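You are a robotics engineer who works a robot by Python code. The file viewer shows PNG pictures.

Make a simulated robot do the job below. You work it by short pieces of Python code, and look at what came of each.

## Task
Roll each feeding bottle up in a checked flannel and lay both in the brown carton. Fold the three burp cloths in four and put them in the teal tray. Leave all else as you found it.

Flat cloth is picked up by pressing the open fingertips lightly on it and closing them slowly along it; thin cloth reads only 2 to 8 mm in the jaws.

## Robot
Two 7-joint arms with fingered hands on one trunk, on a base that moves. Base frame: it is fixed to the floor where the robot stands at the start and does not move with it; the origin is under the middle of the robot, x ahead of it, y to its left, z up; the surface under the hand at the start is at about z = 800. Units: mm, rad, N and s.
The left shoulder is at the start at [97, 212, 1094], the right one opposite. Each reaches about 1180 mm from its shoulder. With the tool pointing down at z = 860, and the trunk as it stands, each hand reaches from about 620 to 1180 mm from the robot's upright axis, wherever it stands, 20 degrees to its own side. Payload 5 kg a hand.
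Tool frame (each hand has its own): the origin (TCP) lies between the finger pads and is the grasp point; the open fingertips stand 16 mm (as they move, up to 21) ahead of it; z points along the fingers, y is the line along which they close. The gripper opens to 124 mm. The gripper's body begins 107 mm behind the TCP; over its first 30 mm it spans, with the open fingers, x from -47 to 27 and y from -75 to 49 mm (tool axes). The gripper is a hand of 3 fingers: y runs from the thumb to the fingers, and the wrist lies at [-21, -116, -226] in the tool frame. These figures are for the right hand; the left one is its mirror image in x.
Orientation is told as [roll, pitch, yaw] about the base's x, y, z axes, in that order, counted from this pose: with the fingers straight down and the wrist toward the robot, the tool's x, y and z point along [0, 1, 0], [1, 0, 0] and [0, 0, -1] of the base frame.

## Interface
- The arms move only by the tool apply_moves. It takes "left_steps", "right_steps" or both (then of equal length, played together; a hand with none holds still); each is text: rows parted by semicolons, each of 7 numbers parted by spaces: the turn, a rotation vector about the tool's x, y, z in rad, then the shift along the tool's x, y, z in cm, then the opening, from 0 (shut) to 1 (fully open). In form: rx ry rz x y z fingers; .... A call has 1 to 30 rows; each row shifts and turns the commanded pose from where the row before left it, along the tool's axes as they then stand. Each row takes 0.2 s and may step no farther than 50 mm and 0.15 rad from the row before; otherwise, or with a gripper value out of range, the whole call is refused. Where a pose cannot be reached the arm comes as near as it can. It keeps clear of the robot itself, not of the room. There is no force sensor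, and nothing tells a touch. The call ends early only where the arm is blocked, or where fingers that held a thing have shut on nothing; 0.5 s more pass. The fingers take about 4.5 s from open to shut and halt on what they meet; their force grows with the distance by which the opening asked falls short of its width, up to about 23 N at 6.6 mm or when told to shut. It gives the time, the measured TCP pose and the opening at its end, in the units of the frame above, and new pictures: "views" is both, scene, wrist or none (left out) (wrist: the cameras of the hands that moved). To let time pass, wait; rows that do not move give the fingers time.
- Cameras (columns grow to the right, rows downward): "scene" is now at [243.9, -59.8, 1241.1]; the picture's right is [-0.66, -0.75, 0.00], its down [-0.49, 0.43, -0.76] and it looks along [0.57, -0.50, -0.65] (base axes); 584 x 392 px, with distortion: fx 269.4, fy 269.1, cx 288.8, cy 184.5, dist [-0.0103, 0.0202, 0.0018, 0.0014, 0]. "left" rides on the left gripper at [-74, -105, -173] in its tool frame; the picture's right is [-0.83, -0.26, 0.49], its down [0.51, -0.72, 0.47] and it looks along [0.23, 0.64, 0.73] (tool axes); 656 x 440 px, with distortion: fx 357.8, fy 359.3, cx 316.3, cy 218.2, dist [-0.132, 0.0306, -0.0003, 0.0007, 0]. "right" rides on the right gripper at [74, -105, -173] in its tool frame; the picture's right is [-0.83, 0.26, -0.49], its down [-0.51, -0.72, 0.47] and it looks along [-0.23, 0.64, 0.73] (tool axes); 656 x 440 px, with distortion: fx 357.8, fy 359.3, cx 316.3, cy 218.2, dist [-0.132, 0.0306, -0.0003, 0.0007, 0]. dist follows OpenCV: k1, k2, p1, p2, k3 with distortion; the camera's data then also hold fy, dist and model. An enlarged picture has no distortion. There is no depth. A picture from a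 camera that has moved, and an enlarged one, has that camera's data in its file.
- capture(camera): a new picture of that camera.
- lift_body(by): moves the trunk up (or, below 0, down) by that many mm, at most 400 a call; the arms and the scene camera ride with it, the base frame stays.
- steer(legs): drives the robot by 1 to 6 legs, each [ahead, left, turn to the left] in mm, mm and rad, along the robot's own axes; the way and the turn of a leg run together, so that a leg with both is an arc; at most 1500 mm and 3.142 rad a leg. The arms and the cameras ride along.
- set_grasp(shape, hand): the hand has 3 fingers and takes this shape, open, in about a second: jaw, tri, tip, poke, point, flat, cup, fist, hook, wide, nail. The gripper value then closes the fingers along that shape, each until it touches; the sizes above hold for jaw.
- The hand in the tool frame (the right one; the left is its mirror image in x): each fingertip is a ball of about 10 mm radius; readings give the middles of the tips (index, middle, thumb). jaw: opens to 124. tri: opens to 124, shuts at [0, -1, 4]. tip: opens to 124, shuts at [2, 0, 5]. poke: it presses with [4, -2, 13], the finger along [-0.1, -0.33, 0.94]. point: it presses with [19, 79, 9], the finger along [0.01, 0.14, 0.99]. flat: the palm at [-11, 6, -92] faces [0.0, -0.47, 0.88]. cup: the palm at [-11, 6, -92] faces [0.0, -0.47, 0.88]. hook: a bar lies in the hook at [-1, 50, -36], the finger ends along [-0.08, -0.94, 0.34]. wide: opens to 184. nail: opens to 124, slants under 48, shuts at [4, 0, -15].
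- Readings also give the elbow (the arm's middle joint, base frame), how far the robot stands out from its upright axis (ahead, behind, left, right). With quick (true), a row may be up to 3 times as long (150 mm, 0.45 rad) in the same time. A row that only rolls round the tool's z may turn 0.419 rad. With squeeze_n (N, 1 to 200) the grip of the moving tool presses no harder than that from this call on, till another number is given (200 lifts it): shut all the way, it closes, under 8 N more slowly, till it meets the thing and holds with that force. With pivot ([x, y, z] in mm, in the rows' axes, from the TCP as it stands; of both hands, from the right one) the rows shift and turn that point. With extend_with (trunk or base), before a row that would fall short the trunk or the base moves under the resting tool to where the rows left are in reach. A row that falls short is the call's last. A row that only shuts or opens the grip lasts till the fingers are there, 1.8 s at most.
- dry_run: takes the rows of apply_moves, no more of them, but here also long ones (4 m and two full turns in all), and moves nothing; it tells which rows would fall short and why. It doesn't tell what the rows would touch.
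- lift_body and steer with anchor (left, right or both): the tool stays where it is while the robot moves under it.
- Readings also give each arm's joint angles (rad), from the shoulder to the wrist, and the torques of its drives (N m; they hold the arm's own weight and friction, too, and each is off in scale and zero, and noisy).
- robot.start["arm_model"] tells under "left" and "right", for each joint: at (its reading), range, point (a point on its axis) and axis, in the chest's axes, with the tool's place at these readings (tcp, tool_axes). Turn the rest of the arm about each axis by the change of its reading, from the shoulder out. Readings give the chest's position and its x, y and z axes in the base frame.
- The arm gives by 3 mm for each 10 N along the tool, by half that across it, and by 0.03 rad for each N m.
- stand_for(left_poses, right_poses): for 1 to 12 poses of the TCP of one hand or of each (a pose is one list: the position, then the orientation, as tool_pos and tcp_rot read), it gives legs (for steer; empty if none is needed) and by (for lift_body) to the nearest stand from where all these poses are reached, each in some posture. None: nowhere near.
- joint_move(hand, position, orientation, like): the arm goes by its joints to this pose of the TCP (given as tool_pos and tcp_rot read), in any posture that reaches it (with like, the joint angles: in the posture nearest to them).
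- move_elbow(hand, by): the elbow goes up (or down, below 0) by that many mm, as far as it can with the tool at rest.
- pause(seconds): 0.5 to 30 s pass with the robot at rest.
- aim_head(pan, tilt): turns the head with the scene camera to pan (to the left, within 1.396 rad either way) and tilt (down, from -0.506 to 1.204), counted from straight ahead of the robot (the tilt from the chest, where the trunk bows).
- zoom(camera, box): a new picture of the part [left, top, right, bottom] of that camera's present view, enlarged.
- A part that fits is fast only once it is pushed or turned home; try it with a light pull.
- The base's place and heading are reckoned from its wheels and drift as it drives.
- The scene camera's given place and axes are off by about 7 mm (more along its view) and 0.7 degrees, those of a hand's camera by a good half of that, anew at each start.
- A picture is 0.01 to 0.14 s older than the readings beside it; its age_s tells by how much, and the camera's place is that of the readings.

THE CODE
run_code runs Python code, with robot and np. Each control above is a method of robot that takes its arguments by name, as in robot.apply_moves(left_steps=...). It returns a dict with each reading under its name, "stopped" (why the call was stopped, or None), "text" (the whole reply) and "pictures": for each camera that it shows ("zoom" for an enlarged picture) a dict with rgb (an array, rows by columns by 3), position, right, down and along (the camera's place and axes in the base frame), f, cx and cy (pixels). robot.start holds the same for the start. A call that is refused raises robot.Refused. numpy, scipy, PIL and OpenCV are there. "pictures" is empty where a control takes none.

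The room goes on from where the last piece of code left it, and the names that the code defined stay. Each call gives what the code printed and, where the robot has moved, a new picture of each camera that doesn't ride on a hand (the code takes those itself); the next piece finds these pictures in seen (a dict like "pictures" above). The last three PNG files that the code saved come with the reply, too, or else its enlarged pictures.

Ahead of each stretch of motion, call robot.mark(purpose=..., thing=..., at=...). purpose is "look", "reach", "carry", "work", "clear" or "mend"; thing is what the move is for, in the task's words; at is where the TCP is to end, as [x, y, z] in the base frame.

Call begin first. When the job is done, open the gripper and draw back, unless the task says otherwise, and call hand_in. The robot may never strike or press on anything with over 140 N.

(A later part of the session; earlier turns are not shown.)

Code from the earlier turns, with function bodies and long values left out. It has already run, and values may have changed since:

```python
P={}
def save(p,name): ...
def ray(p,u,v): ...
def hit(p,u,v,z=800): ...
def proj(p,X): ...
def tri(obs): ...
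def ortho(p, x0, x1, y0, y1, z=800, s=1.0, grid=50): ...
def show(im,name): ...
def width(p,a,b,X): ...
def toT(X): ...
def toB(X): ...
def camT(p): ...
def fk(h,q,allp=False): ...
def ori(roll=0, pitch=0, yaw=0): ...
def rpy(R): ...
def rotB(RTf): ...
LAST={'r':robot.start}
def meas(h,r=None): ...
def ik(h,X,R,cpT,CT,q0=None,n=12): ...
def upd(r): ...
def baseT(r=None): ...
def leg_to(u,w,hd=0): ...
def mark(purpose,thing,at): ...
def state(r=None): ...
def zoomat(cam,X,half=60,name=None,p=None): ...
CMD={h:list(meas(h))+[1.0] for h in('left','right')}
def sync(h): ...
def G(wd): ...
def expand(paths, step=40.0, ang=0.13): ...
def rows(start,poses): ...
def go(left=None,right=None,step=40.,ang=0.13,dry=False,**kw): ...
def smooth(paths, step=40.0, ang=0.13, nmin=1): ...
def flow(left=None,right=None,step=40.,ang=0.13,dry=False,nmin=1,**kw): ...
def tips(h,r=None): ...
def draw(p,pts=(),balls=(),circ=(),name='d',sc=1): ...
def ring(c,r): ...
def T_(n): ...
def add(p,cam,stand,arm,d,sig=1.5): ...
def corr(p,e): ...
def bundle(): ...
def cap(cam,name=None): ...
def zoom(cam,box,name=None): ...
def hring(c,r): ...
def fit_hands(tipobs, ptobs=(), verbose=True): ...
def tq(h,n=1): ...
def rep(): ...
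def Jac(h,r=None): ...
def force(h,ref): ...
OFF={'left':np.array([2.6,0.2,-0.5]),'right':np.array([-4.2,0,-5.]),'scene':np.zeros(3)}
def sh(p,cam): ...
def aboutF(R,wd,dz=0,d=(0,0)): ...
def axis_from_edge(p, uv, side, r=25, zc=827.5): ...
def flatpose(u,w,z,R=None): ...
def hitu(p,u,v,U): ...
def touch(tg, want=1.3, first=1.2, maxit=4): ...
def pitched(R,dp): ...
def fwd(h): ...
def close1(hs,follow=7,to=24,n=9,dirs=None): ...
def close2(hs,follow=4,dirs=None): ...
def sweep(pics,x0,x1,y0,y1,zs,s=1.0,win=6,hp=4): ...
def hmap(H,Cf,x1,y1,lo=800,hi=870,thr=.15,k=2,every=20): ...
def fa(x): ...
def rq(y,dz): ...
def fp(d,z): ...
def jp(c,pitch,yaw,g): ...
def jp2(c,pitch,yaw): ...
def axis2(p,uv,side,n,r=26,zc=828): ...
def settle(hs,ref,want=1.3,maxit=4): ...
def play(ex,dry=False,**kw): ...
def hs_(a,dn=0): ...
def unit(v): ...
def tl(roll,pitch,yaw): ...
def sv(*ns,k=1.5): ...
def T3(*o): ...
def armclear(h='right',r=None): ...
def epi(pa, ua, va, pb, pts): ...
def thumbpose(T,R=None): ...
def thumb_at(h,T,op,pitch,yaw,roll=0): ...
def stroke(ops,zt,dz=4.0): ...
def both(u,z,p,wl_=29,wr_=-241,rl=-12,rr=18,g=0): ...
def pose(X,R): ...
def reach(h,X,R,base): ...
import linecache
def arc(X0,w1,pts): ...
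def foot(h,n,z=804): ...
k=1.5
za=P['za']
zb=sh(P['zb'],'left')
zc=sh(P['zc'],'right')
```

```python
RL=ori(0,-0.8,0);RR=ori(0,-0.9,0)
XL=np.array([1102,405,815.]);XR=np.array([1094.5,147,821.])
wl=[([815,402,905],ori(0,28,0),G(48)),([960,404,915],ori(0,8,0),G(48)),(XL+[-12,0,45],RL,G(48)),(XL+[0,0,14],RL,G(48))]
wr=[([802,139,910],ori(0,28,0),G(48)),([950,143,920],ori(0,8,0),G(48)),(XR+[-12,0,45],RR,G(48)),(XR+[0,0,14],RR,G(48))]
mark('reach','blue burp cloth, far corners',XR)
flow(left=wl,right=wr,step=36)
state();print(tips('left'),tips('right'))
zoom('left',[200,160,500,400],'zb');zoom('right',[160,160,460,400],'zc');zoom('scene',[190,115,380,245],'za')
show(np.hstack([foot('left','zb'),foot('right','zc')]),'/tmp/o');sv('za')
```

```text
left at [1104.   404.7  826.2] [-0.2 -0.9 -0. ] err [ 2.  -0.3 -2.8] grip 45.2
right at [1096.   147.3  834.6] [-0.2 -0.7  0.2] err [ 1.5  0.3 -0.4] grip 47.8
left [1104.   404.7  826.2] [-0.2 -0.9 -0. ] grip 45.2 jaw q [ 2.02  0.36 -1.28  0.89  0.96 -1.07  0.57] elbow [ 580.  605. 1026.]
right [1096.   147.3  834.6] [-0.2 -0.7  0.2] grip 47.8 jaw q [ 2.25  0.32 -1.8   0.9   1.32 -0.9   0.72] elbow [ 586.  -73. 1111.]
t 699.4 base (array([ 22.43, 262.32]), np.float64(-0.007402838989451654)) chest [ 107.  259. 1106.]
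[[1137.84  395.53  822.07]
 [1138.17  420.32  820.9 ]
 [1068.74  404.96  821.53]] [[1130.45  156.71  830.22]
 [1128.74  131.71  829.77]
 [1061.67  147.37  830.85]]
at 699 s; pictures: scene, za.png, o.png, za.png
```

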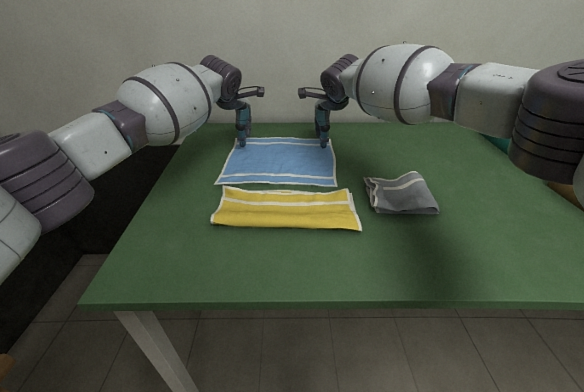

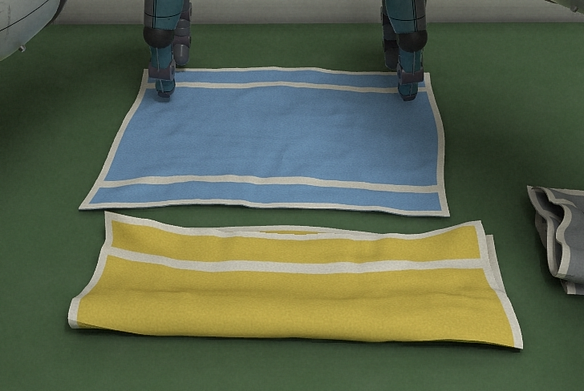

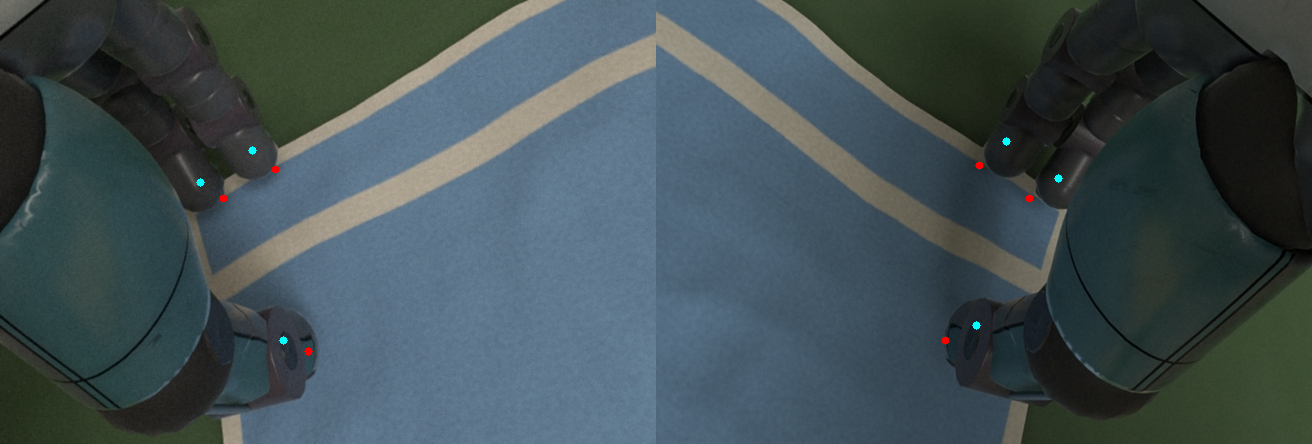

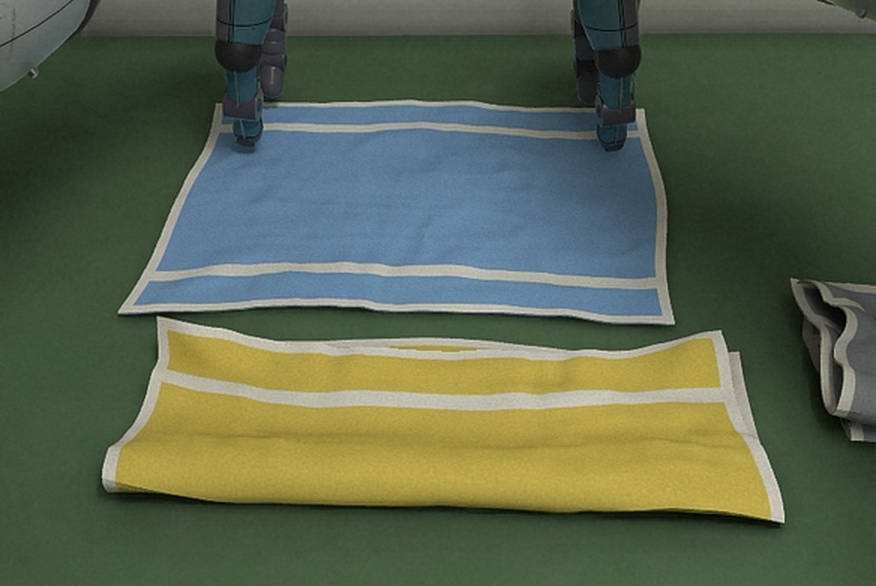

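```python
mark('work','blue burp cloth, far corners',[1096,147,821])
ref=LAST['r']
print(touch({'left':([1103,405],817.5,RL),'right':([1096,147],822.5,RR)},want=1.1,maxit=5))
for h in ('left','right'): print(LAST['r'][h+'_fingertips'],tips(h),force(h,ref))
zoom('left',[220,220,420,390],'zb');zoom('right',[240,220,440,390],'zc');sv('zb','zc')
```

```text
left at [1104.2  404.8  815.1] [-0.2 -0.9 -0. ] err [ 1.2 -0.2 -1.2] grip 45.5
right at [1097.6  147.7  823. ] [-0.1 -0.7  0.2] err [1.6 0.7 1.7] grip 47.0
   left z 815.1 err -1.2 F -0.5
   right z 823.0 err 1.7 F 5.8
left at [1104.4  405.   814.3] [-0.3 -0.8 -0. ] err [ 1.4 -0.   0.2] grip 45.5
   left z 814.3 err 0.2 F 2.9
   right z 823.0 err 1.7 F 4.7
left at [1104.   405.1  814.2] [-0.3 -0.8 -0. ] err [1.  0.1 1.6] grip 46.7
   left z 814.2 err 1.6 F 5.1
   right z 822.9 err 1.6 F 5.1
{'left': np.float64(814.1999999999999), 'right': np.float64(822.8999999999999)}
[[-9.1, 33.8, 4.7], [15.8, 32.5, 4.1], [-0.8, -34.1, 3.6]] [[1137.81  395.93  810.02]
 [1136.51  420.83  810.48]
 [1069.91  404.26  810.13]] (array([-0.9,  0.4,  5.8]), np.float64(5.1))
[[7.8, 34.4, 5.0], [-15.7, 32.6, 5.3], [0.6, -34.9, 4.3]] [[1131.75  155.78  818.37]
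 [1130.01  132.27  818.09]
 [1062.47  148.4   818.11]] (array([0.6, 0.1, 4.7]), np.float64(5.1))
at 702 s; pictures: scene, zc.png, zb.png, zc.png
```

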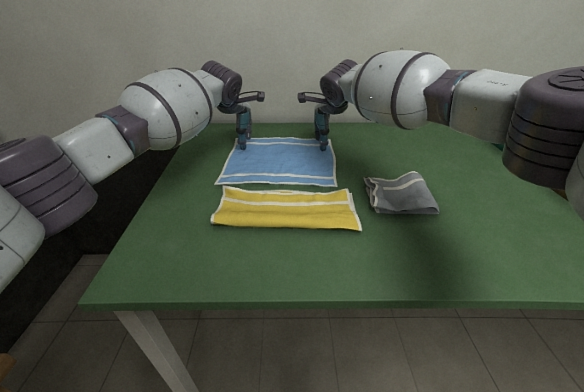

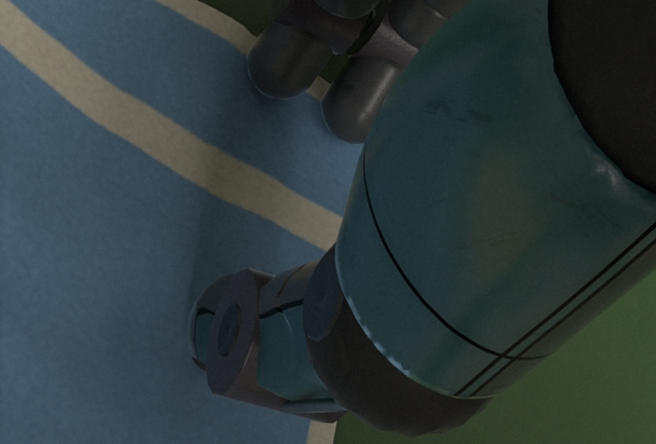

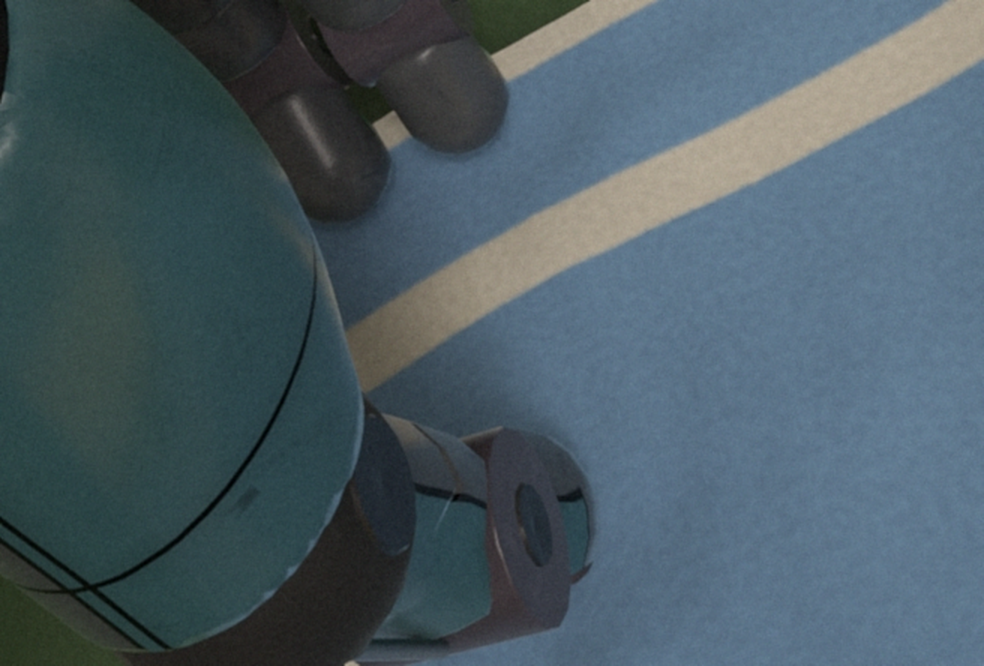

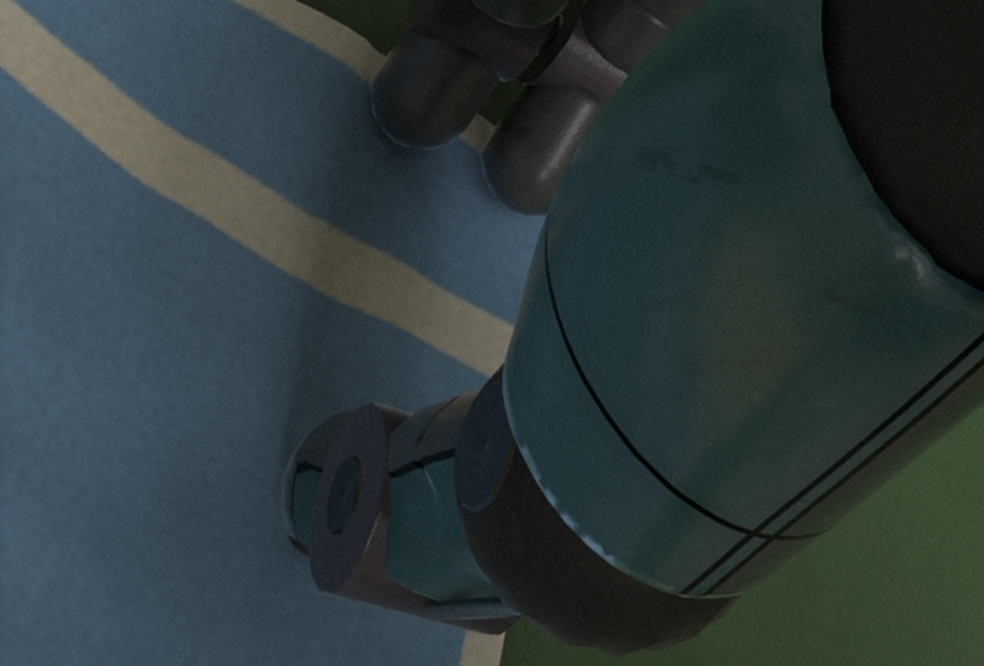

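```python
go(left=[(CMD['left'][0]+[-7,0,0.5],None,G(24),8)],right=[(CMD['right'][0]+[-7,0,0.2],None,G(24),8)],squeeze_n=10)
for h in ('left','right'): print(LAST['r'][h+'_fingertips'],tips(h))
zoom('left',[200,160,500,400],'zb');zoom('right',[160,160,460,400],'zc');zoom('scene',[200,120,360,200],'za');sv('za','zb','zc')
```

```text
left at [1096.9  404.9  813.2] [-0.2 -0.9 -0. ] err [ 0.9 -0.1  0.1] grip 22.0
right at [1090.7  148.5  822.6] [-0.  -0.9  0.1] err [1.7 1.5 1.1] grip 22.0
[[-9.2, 18.0, 4.8], [15.7, 18.6, 2.9], [-1.0, -17.4, 1.9]] [[1114.96  395.71  808.72]
 [1115.54  420.62  810.55]
 [1079.53  403.93  811.02]]
[[9.0, 19.3, 4.1], [-15.4, 20.3, 4.1], [1.0, -17.3, 2.7]] [[1110.08  157.59  818.81]
 [1111.15  133.19  818.83]
 [1073.49  149.49  819.62]]
at 706 s; pictures: scene, za.png, zb.png, zc.png
```

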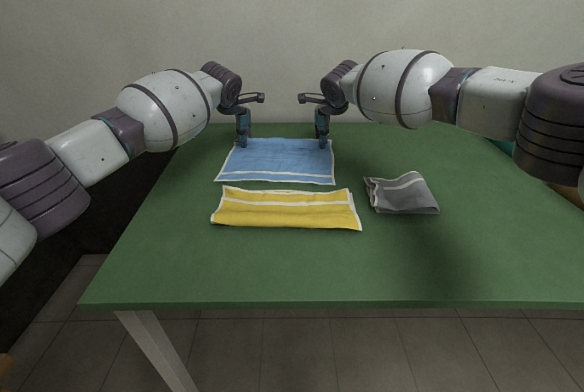

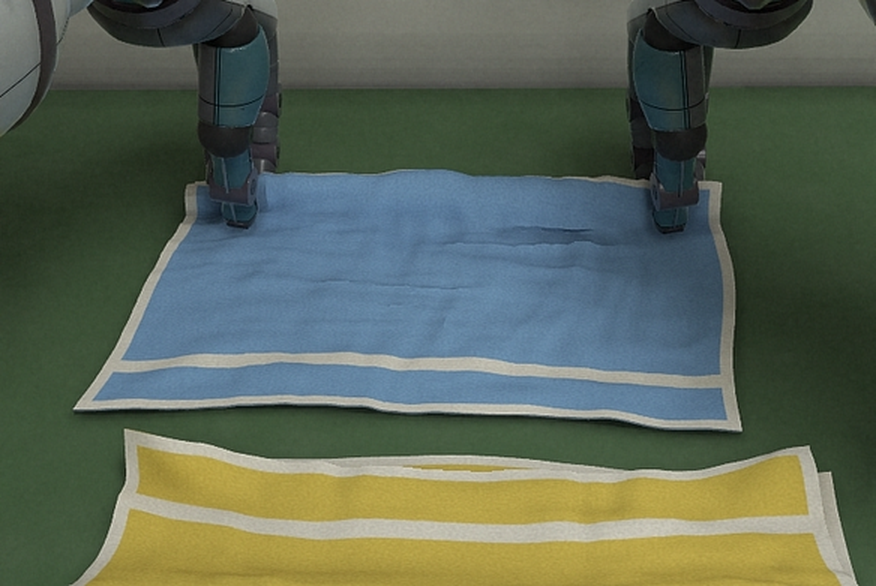

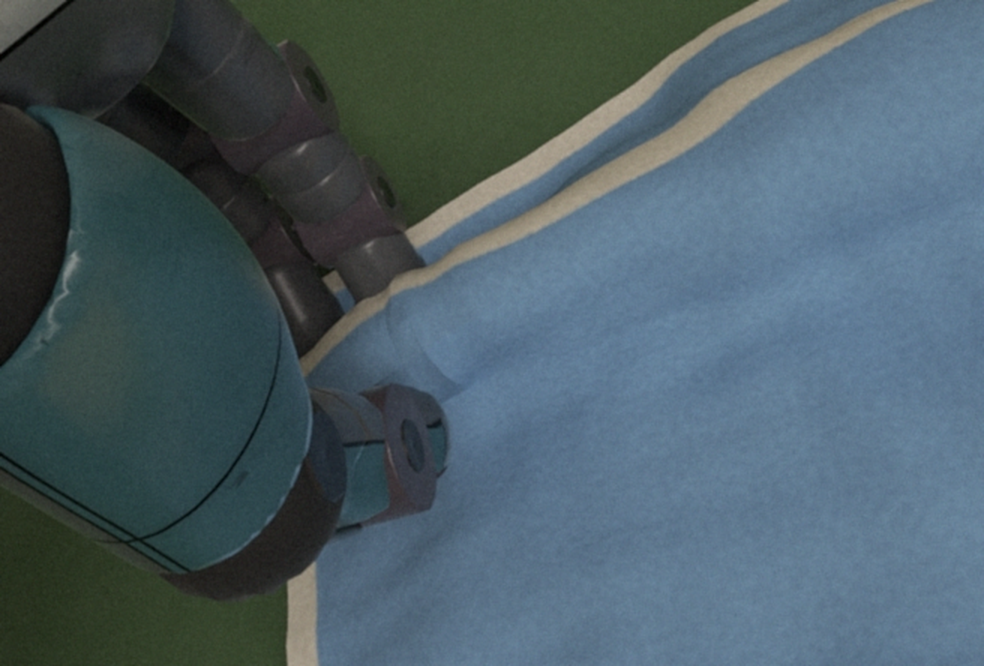

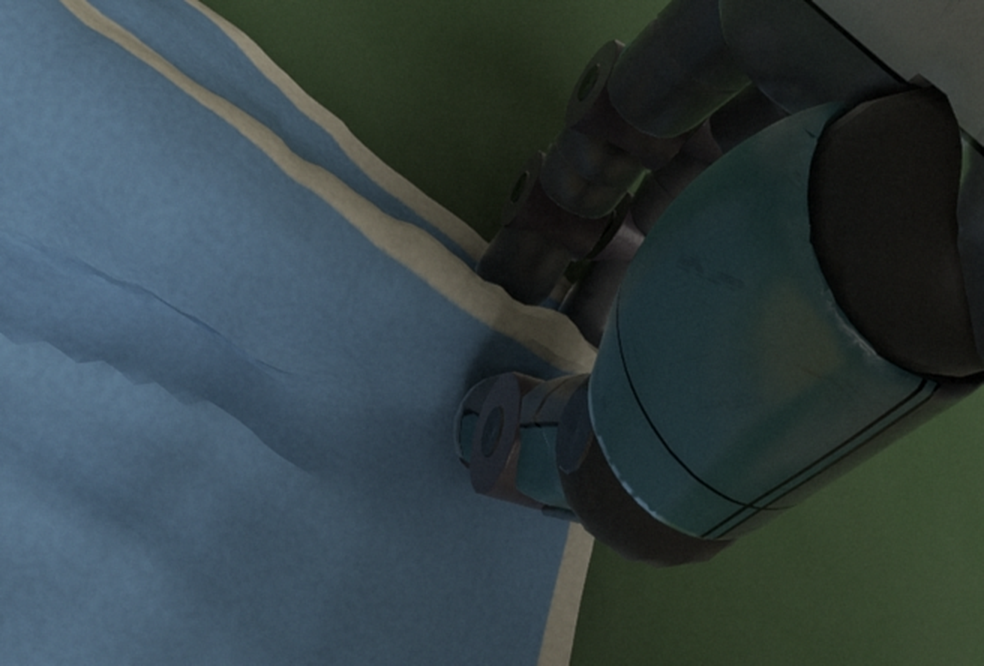

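```python
Xl=CMD['left'][0].copy();Xr=CMD['right'][0].copy()
go(left=[(Xl+[-2,0,-0.5],pitched(CMD['left'][1],-0.5),0,7)],right=[(Xr+[-2,0,0],pitched(CMD['right'][1],-0.5),0,7)],squeeze_n=14)
for h in ('left','right'): print(LAST['r'][h+'_fingertips'])
mark('work','blue burp cloth, first fold',[1084,147,848])
go(left=[(Xl+[-6,1,28],None,0,4)],right=[(Xr+[-6,-1,27],None,0,4)])
for h in ('left','right'): print(LAST['r'][h+'_fingertips'])
cap('left','zb');cap('right','zc');zoom('scene',[200,120,360,200],'za');sv('za','zb','zc')
```

```text
left at [1095.2  404.9  812.7] [-0.3 -1.  -0. ] err [ 1.2 -0.1  0.1] grip 9.0
right at [1089.   148.3  822. ] [ 0.  -1.6  0.1] err [2.  1.3 0.5] grip 7.8
[[-7.3, 11.7, 4.3], [15.6, 10.7, 3.0], [-1.5, -6.7, 1.3]]
[[8.2, 12.1, 4.0], [-16.2, 10.6, 2.7], [1.1, -6.5, 0.8]]
left at [1091.3  406.   839.8] [-0.3 -1.4 -0. ] err [ 1.3 -0.  -1.3] grip 7.0
right at [1083.5  146.5  848.8] [ 0.  -1.5  0.1] err [0.5 0.5 0.3] grip 7.8
[[-7.3, 11.7, 4.3], [15.5, 8.6, 2.7], [-1.5, -6.7, 1.3]]
[[8.2, 12.1, 4.0], [-15.9, 9.8, 2.7], [1.1, -6.5, 0.8]]
at 710 s; pictures: scene, za.png, zb.png, zc.png
```

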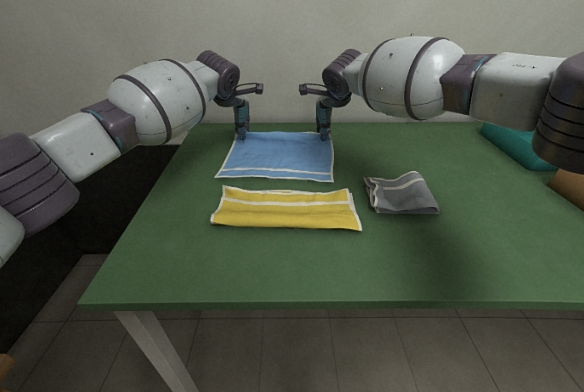

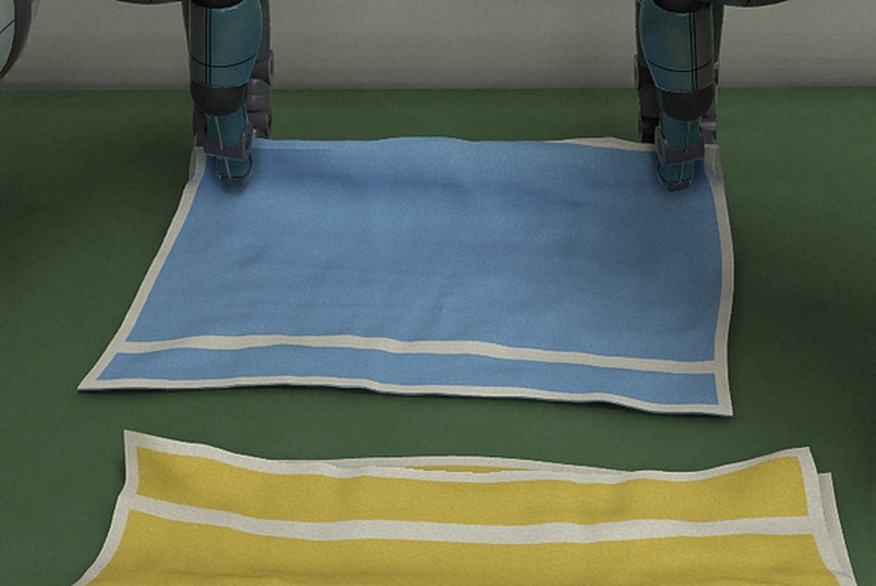

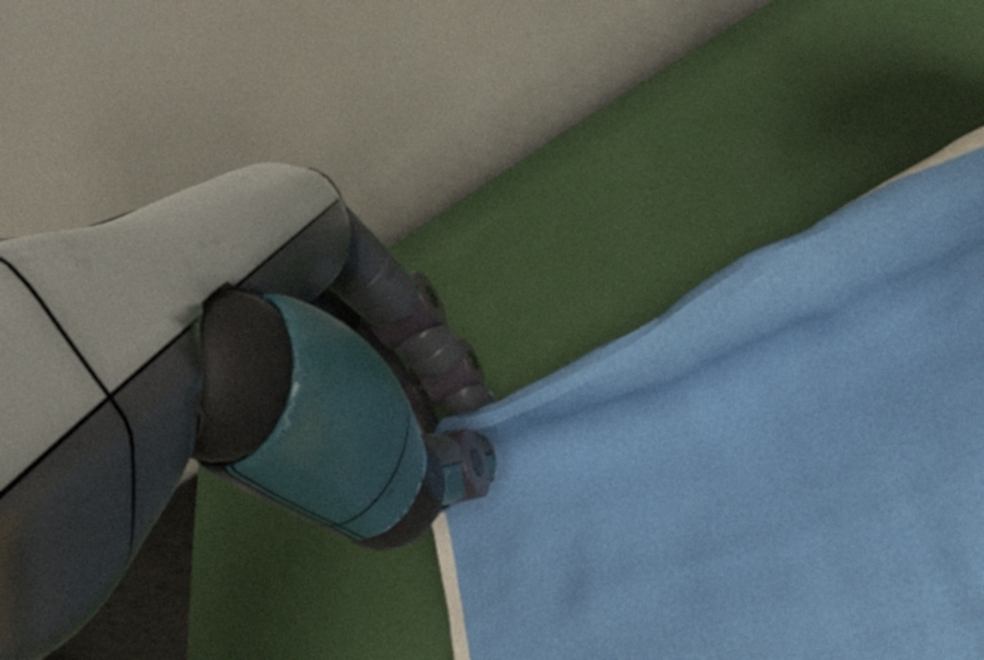

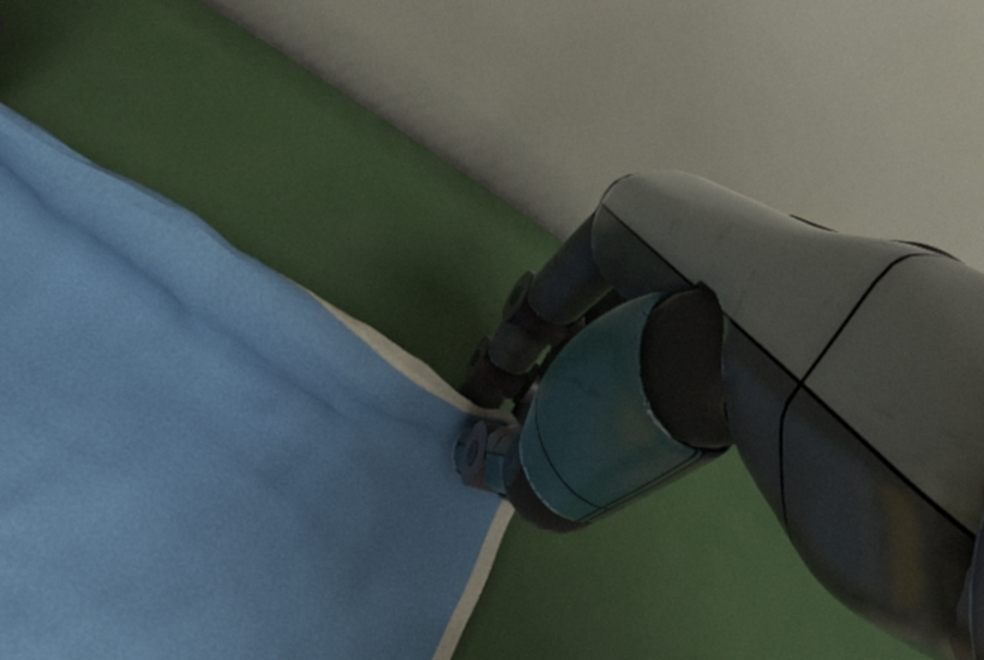

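```python
k=1.5;za=P['za']
for px in [(78,389),(250,387),(440,395),(600,403),(732,415)]: print(hit(za,px[0]/k,px[1]/k,806).round())
print('side',hit(za,735/k,270/k,806).round(),hit(za,145/k,270/k,806).round())
wl=[([1072,407,870],ori(0,-6,0),0),([1040,409,890],ori(0,-14,0),0),([1005,412,890],ori(0,-24,0),0),([975,416,882],ori(0,-30,0),0),([960,420,869],ori(0,-35,0),0)]
wr=[([1066,147,877],ori(0,-6,0),0),([1034,149,896],ori(0,-14,0),0),([1000,152,896],ori(0,-24,0),0),([970,158,888],ori(0,-30,0),0),([955,162,875],ori(0,-35,0),0)]
r=flow(left=wl,right=wr,step=22,dry=True)
```

```text
[905. 465. 806.]
[906. 378. 806.]
[898. 281. 806.]
[891. 201. 806.]
[880. 137. 806.]
side [1019.  115.  806.] [1021.  451.  806.]
8 rows: every row is in reach
left fingertips at the last pose, as now bent (base frame): [[1051.0, 115.0, 871.0], [1055.0, 139.0, 871.0], [1036.0, 126.0, 863.0]]
right fingertips at the last pose, as now bent (base frame): [[976.0, -115.0, 879.0], [967.0, -137.0, 878.0], [958.0, -117.0, 871.0]]
at 710 s; pictures: scene
```

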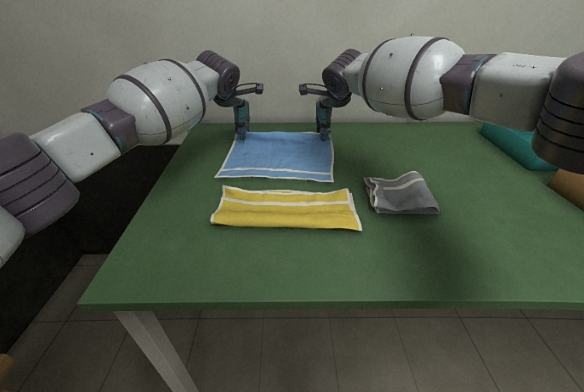

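```python
mark('work','blue burp cloth, first fold',[988,165,896])
flow(left=[([1075,409,868],ori(0,-6,0),0),([1045,416,888],ori(0,-14,0),0),([1010,424,890],ori(0,-24,0),0)],
     right=[([1062,149,876],ori(0,-6,0),0),([1026,156,895],ori(0,-14,0),0),([988,165,896],ori(0,-24,0),0)],step=22)
for h in ('left','right'): print(LAST['r'][h+'_fingertips'])
state()
cap('left','zb');cap('right','zc');zoom('scene',[190,110,370,220],'za');sv('za','zb','zc')
```

```text
left at [1011.2  424.   888.2] [ -0.1 -23.8   0.2] err [ 1.2 -0.  -1.8] grip 6.4
right at [989.2 165.9 895.8] [  0.2 -23.9  -0.2] err [ 1.2  0.9 -0.2] grip 7.5
[[-7.3, 11.7, 4.3], [15.5, 8.6, 2.7], [-1.5, -6.7, 1.3]]
[[8.2, 12.1, 4.0], [-15.9, 9.8, 2.7], [1.1, -6.5, 0.8]]
left [1011.2  424.   888.2] [ -0.1 -23.8   0.2] grip 6.4 jaw q [ 1.93  0.72 -1.29  1.61  0.5  -1.04  1.07] elbow [ 501.  756. 1004.]
right [989.2 165.9 895.8] [  0.2 -23.9  -0.2] grip 7.5 jaw q [ 2.36  0.61 -1.88  1.65  0.58 -0.97  1.5 ] elbow [ 529. -199. 1150.]
t 712.2 base (array([ 22.53, 262.35]), np.float64(-0.007402838989451654)) chest [ 108.  259. 1105.]
at 712 s; pictures: scene, za.png, zb.png, zc.png
```

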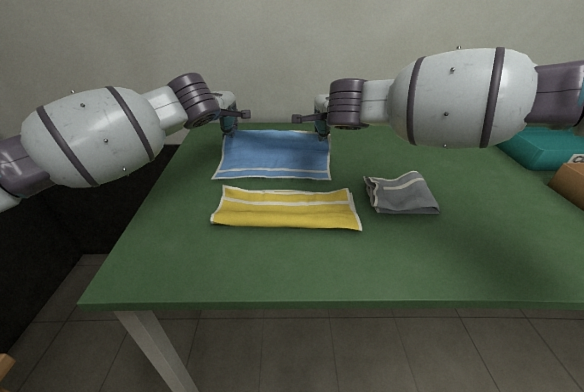

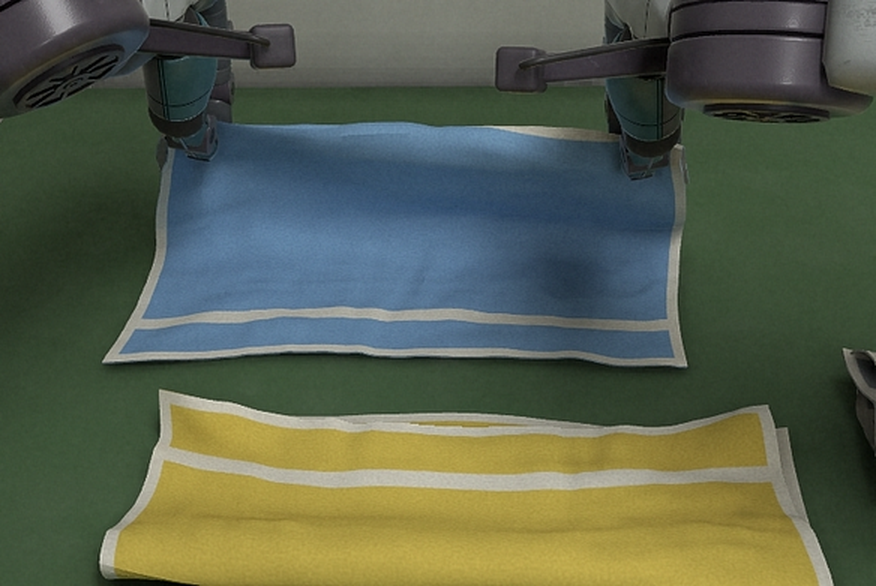

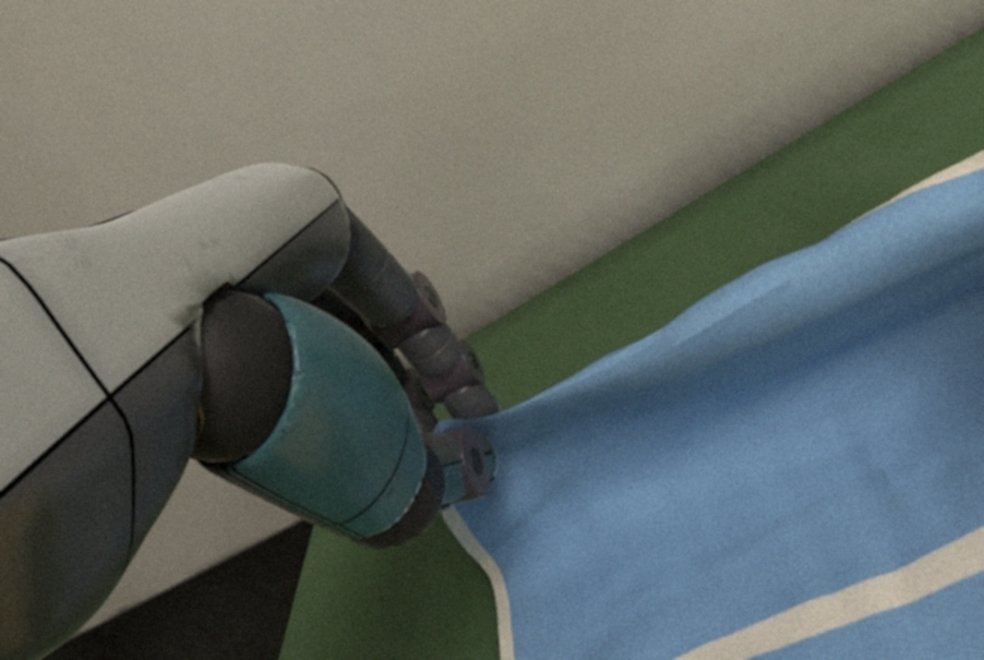

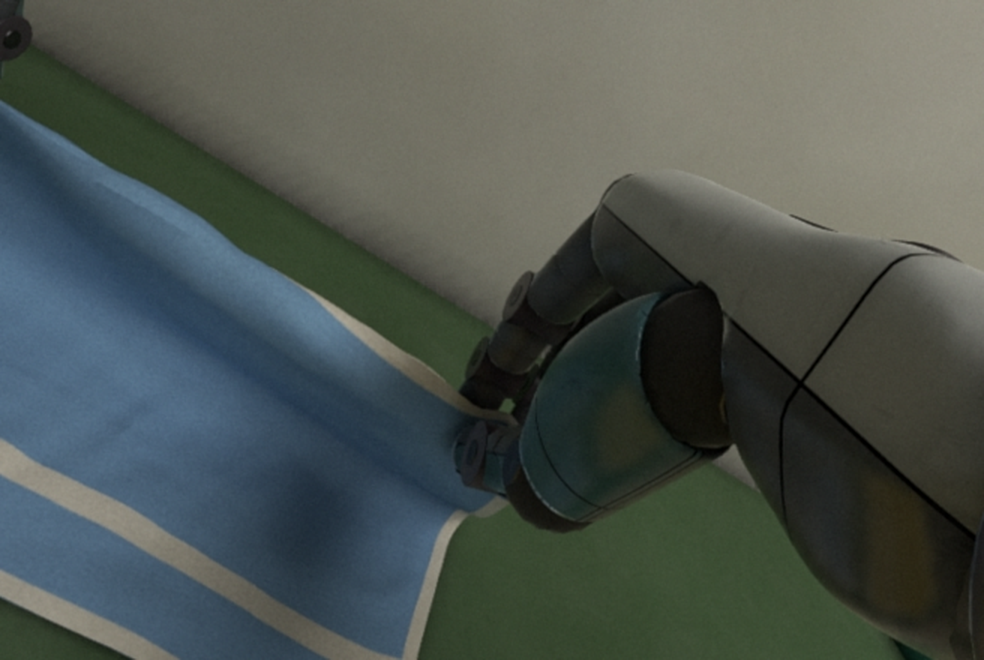

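```python
state()
k=1.5;za=P['za']
for px in [(103,362),(250,359),(420,355),(570,358),(687,366)]: print(hit(za,px[0]/k,px[1]/k,806).round())
print('side',hit(za,680/k,290/k,806).round(),hit(za,143/k,290/k,806).round())
zc=sh(P['zc'],'right');zb=sh(P['zb'],'left')
print('R side',hit(zc,422/k,650/k,806).round(),hit(zc,440/k,570/k,806).round(),'L side',hit(zb,497/k,650/k,806).round())
print('top corners',hit(za,690/k,180/k,880).round(),hit(za,156/k,160/k,880).round())
```

```text
left [1011.2  424.   888.2] [ -0.1 -23.8   0.2] grip 6.4 jaw q [ 1.93  0.72 -1.29  1.61  0.5  -1.04  1.07] elbow [ 501.  756. 1004.]
right [989.2 165.9 895.8] [  0.2 -23.9  -0.2] grip 7.5 jaw q [ 2.36  0.61 -1.88  1.65  0.58 -0.97  1.5 ] elbow [ 529. -199. 1150.]
t 712.2 base (array([ 22.53, 262.35]), np.float64(-0.007402838989451654)) chest [ 108.  259. 1105.]
[897. 471. 806.]
[899. 389. 806.]
[902. 293. 806.]
[898. 208. 806.]
[890. 142. 806.]
side [969. 136. 806.] [972. 464. 806.]
R side [942. 139. 806.] [985. 134. 806.] L side [979. 463. 806.]
top corners [971. 137. 880.] [998. 450. 880.]
at 712 s; pictures: none, as the robot has not moved
```

```python
mark('work','blue burp cloth, first fold',[961,177,875])
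flow(left=[([980,431,884],ori(0,-30,0),0),([958,437,870],ori(0,-36,0),0)],right=[([973,172,888],ori(0,-30,0),0),([961,177,874],ori(0,-36,0),0)],step=16)
go(left=[([956,437,872],None,G(44),6)],right=[([959,177,876],None,G(44),6)],squeeze_n=14)
state()
cap('left','zb');cap('right','zc');zoom('scene',[190,110,370,220],'za');sv('za','zb','zc')
```

```text
left at [958.7 436.4 869.5] [  0.2 -36.1  -0.1] err [ 0.7 -0.6 -0.5] grip 4.6
right at [961.4 178.  874.5] [ -0.3 -36.2   0. ] err [0.4 1.  0.5] grip 7.5
left at [956.8 436.8 870.8] [  0. -36.   0.] err [ 0.8 -0.2 -1.2] grip 44.1
right at [959.3 178.  876.3] [ -0.3 -36.1   0. ] err [0.3 1.  0.3] grip 42.3
left [956.8 436.8 870.8] [  0. -36.   0.] grip 44.1 jaw q [ 1.77  0.83 -1.25  1.84  0.13 -1.02  1.29] elbow [448. 798. 962.]
right [959.3 178.  876.3] [ -0.3 -36.1   0. ] grip 42.3 jaw q [ 2.27  0.64 -1.89  1.8   0.19 -1.09  1.74] elbow [ 525. -213. 1114.]
t 717.2 base (array([ 22.43, 262.32]), np.float64(-0.007402838989451654)) chest [ 107.  259. 1106.]
at 717 s; pictures: scene, za.png, zb.png, zc.png
```

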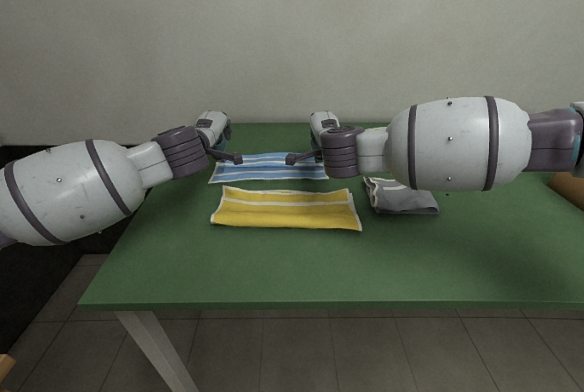

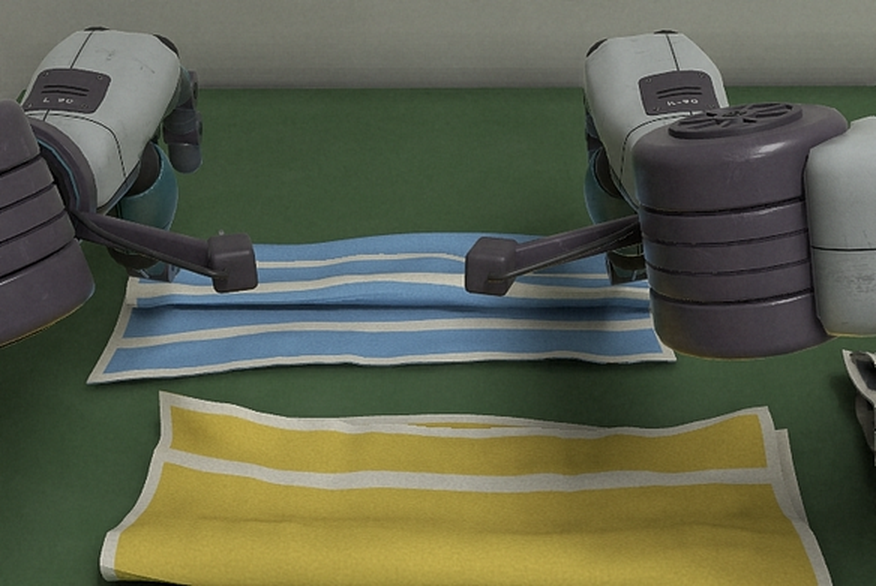

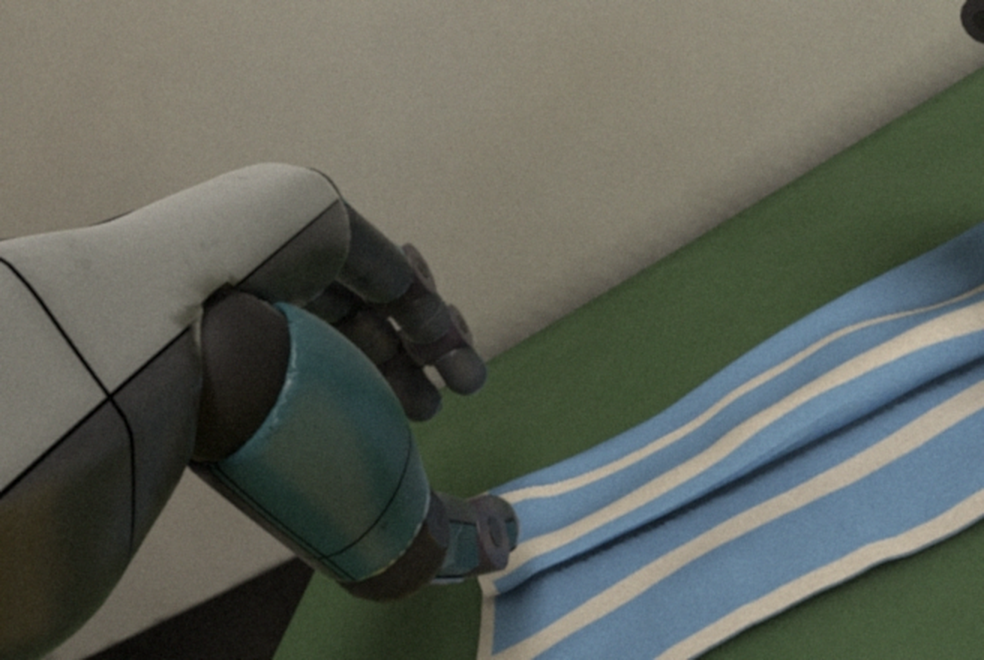

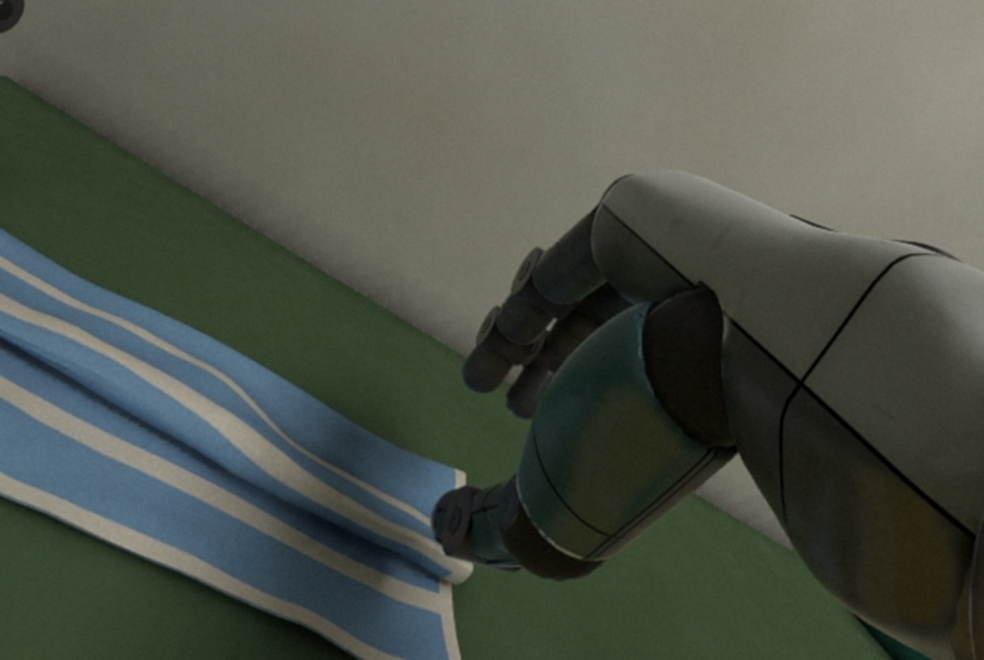

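```python
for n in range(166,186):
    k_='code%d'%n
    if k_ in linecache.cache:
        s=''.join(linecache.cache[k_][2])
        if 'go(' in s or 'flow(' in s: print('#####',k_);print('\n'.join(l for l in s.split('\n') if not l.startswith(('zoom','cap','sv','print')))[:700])
zoom('left',[290,150,656,440],'zb');zoom('right',[0,130,380,440],'zc');zoom('scene',[205,140,335,190],'za');sv('za','zb','zc',k=1.8)
```

```text
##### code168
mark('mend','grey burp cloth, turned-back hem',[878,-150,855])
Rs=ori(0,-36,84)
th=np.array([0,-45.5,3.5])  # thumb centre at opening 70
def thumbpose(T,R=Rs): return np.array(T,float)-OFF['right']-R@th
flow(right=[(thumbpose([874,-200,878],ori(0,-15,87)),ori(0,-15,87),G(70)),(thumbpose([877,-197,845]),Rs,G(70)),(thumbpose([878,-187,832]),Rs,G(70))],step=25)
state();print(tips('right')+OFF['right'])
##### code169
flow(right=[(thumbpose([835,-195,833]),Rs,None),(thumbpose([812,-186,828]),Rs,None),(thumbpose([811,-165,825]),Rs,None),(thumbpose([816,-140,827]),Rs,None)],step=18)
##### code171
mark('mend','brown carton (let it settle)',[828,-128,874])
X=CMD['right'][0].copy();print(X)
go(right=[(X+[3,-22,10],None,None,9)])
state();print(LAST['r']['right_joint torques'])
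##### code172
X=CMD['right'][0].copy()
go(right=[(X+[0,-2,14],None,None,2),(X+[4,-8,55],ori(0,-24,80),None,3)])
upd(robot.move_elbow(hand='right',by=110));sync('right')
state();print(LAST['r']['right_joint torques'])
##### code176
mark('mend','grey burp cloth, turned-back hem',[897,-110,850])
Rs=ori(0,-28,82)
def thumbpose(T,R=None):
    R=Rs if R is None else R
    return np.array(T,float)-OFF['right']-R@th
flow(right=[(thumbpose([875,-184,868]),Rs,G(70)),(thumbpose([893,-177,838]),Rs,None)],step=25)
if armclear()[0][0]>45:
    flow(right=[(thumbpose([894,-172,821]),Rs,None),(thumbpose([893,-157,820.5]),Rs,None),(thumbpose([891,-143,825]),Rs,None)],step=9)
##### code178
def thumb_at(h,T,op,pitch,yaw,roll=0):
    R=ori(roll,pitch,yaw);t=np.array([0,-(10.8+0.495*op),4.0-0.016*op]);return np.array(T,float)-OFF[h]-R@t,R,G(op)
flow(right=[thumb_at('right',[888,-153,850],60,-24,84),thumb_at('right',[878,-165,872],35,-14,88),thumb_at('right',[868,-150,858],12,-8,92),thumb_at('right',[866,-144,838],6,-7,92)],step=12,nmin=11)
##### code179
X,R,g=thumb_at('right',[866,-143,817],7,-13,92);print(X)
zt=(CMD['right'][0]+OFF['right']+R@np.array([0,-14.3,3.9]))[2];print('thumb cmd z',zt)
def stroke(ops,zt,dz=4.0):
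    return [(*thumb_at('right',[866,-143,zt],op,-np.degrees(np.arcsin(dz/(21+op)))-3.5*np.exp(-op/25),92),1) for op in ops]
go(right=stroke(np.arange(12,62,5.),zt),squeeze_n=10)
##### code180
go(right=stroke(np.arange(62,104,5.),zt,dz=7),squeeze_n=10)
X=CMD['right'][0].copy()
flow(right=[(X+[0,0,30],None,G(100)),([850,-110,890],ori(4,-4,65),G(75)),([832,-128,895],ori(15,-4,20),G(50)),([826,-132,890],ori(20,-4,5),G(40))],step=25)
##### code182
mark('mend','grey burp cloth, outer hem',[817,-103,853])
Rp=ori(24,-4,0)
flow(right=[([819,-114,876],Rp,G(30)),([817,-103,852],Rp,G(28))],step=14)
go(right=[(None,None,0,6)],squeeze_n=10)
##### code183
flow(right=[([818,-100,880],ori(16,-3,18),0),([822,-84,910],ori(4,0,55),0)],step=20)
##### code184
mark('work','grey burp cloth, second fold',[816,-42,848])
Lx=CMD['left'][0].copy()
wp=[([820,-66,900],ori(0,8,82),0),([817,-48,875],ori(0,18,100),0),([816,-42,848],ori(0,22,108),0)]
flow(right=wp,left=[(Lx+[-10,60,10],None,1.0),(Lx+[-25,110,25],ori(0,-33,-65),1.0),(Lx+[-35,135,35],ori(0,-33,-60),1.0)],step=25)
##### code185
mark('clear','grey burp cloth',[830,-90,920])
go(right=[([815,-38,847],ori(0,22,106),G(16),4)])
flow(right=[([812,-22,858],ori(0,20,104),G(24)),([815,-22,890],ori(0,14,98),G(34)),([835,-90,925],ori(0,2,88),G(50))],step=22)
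at 717 s; pictures: za.png, zb.png, zc.png
```

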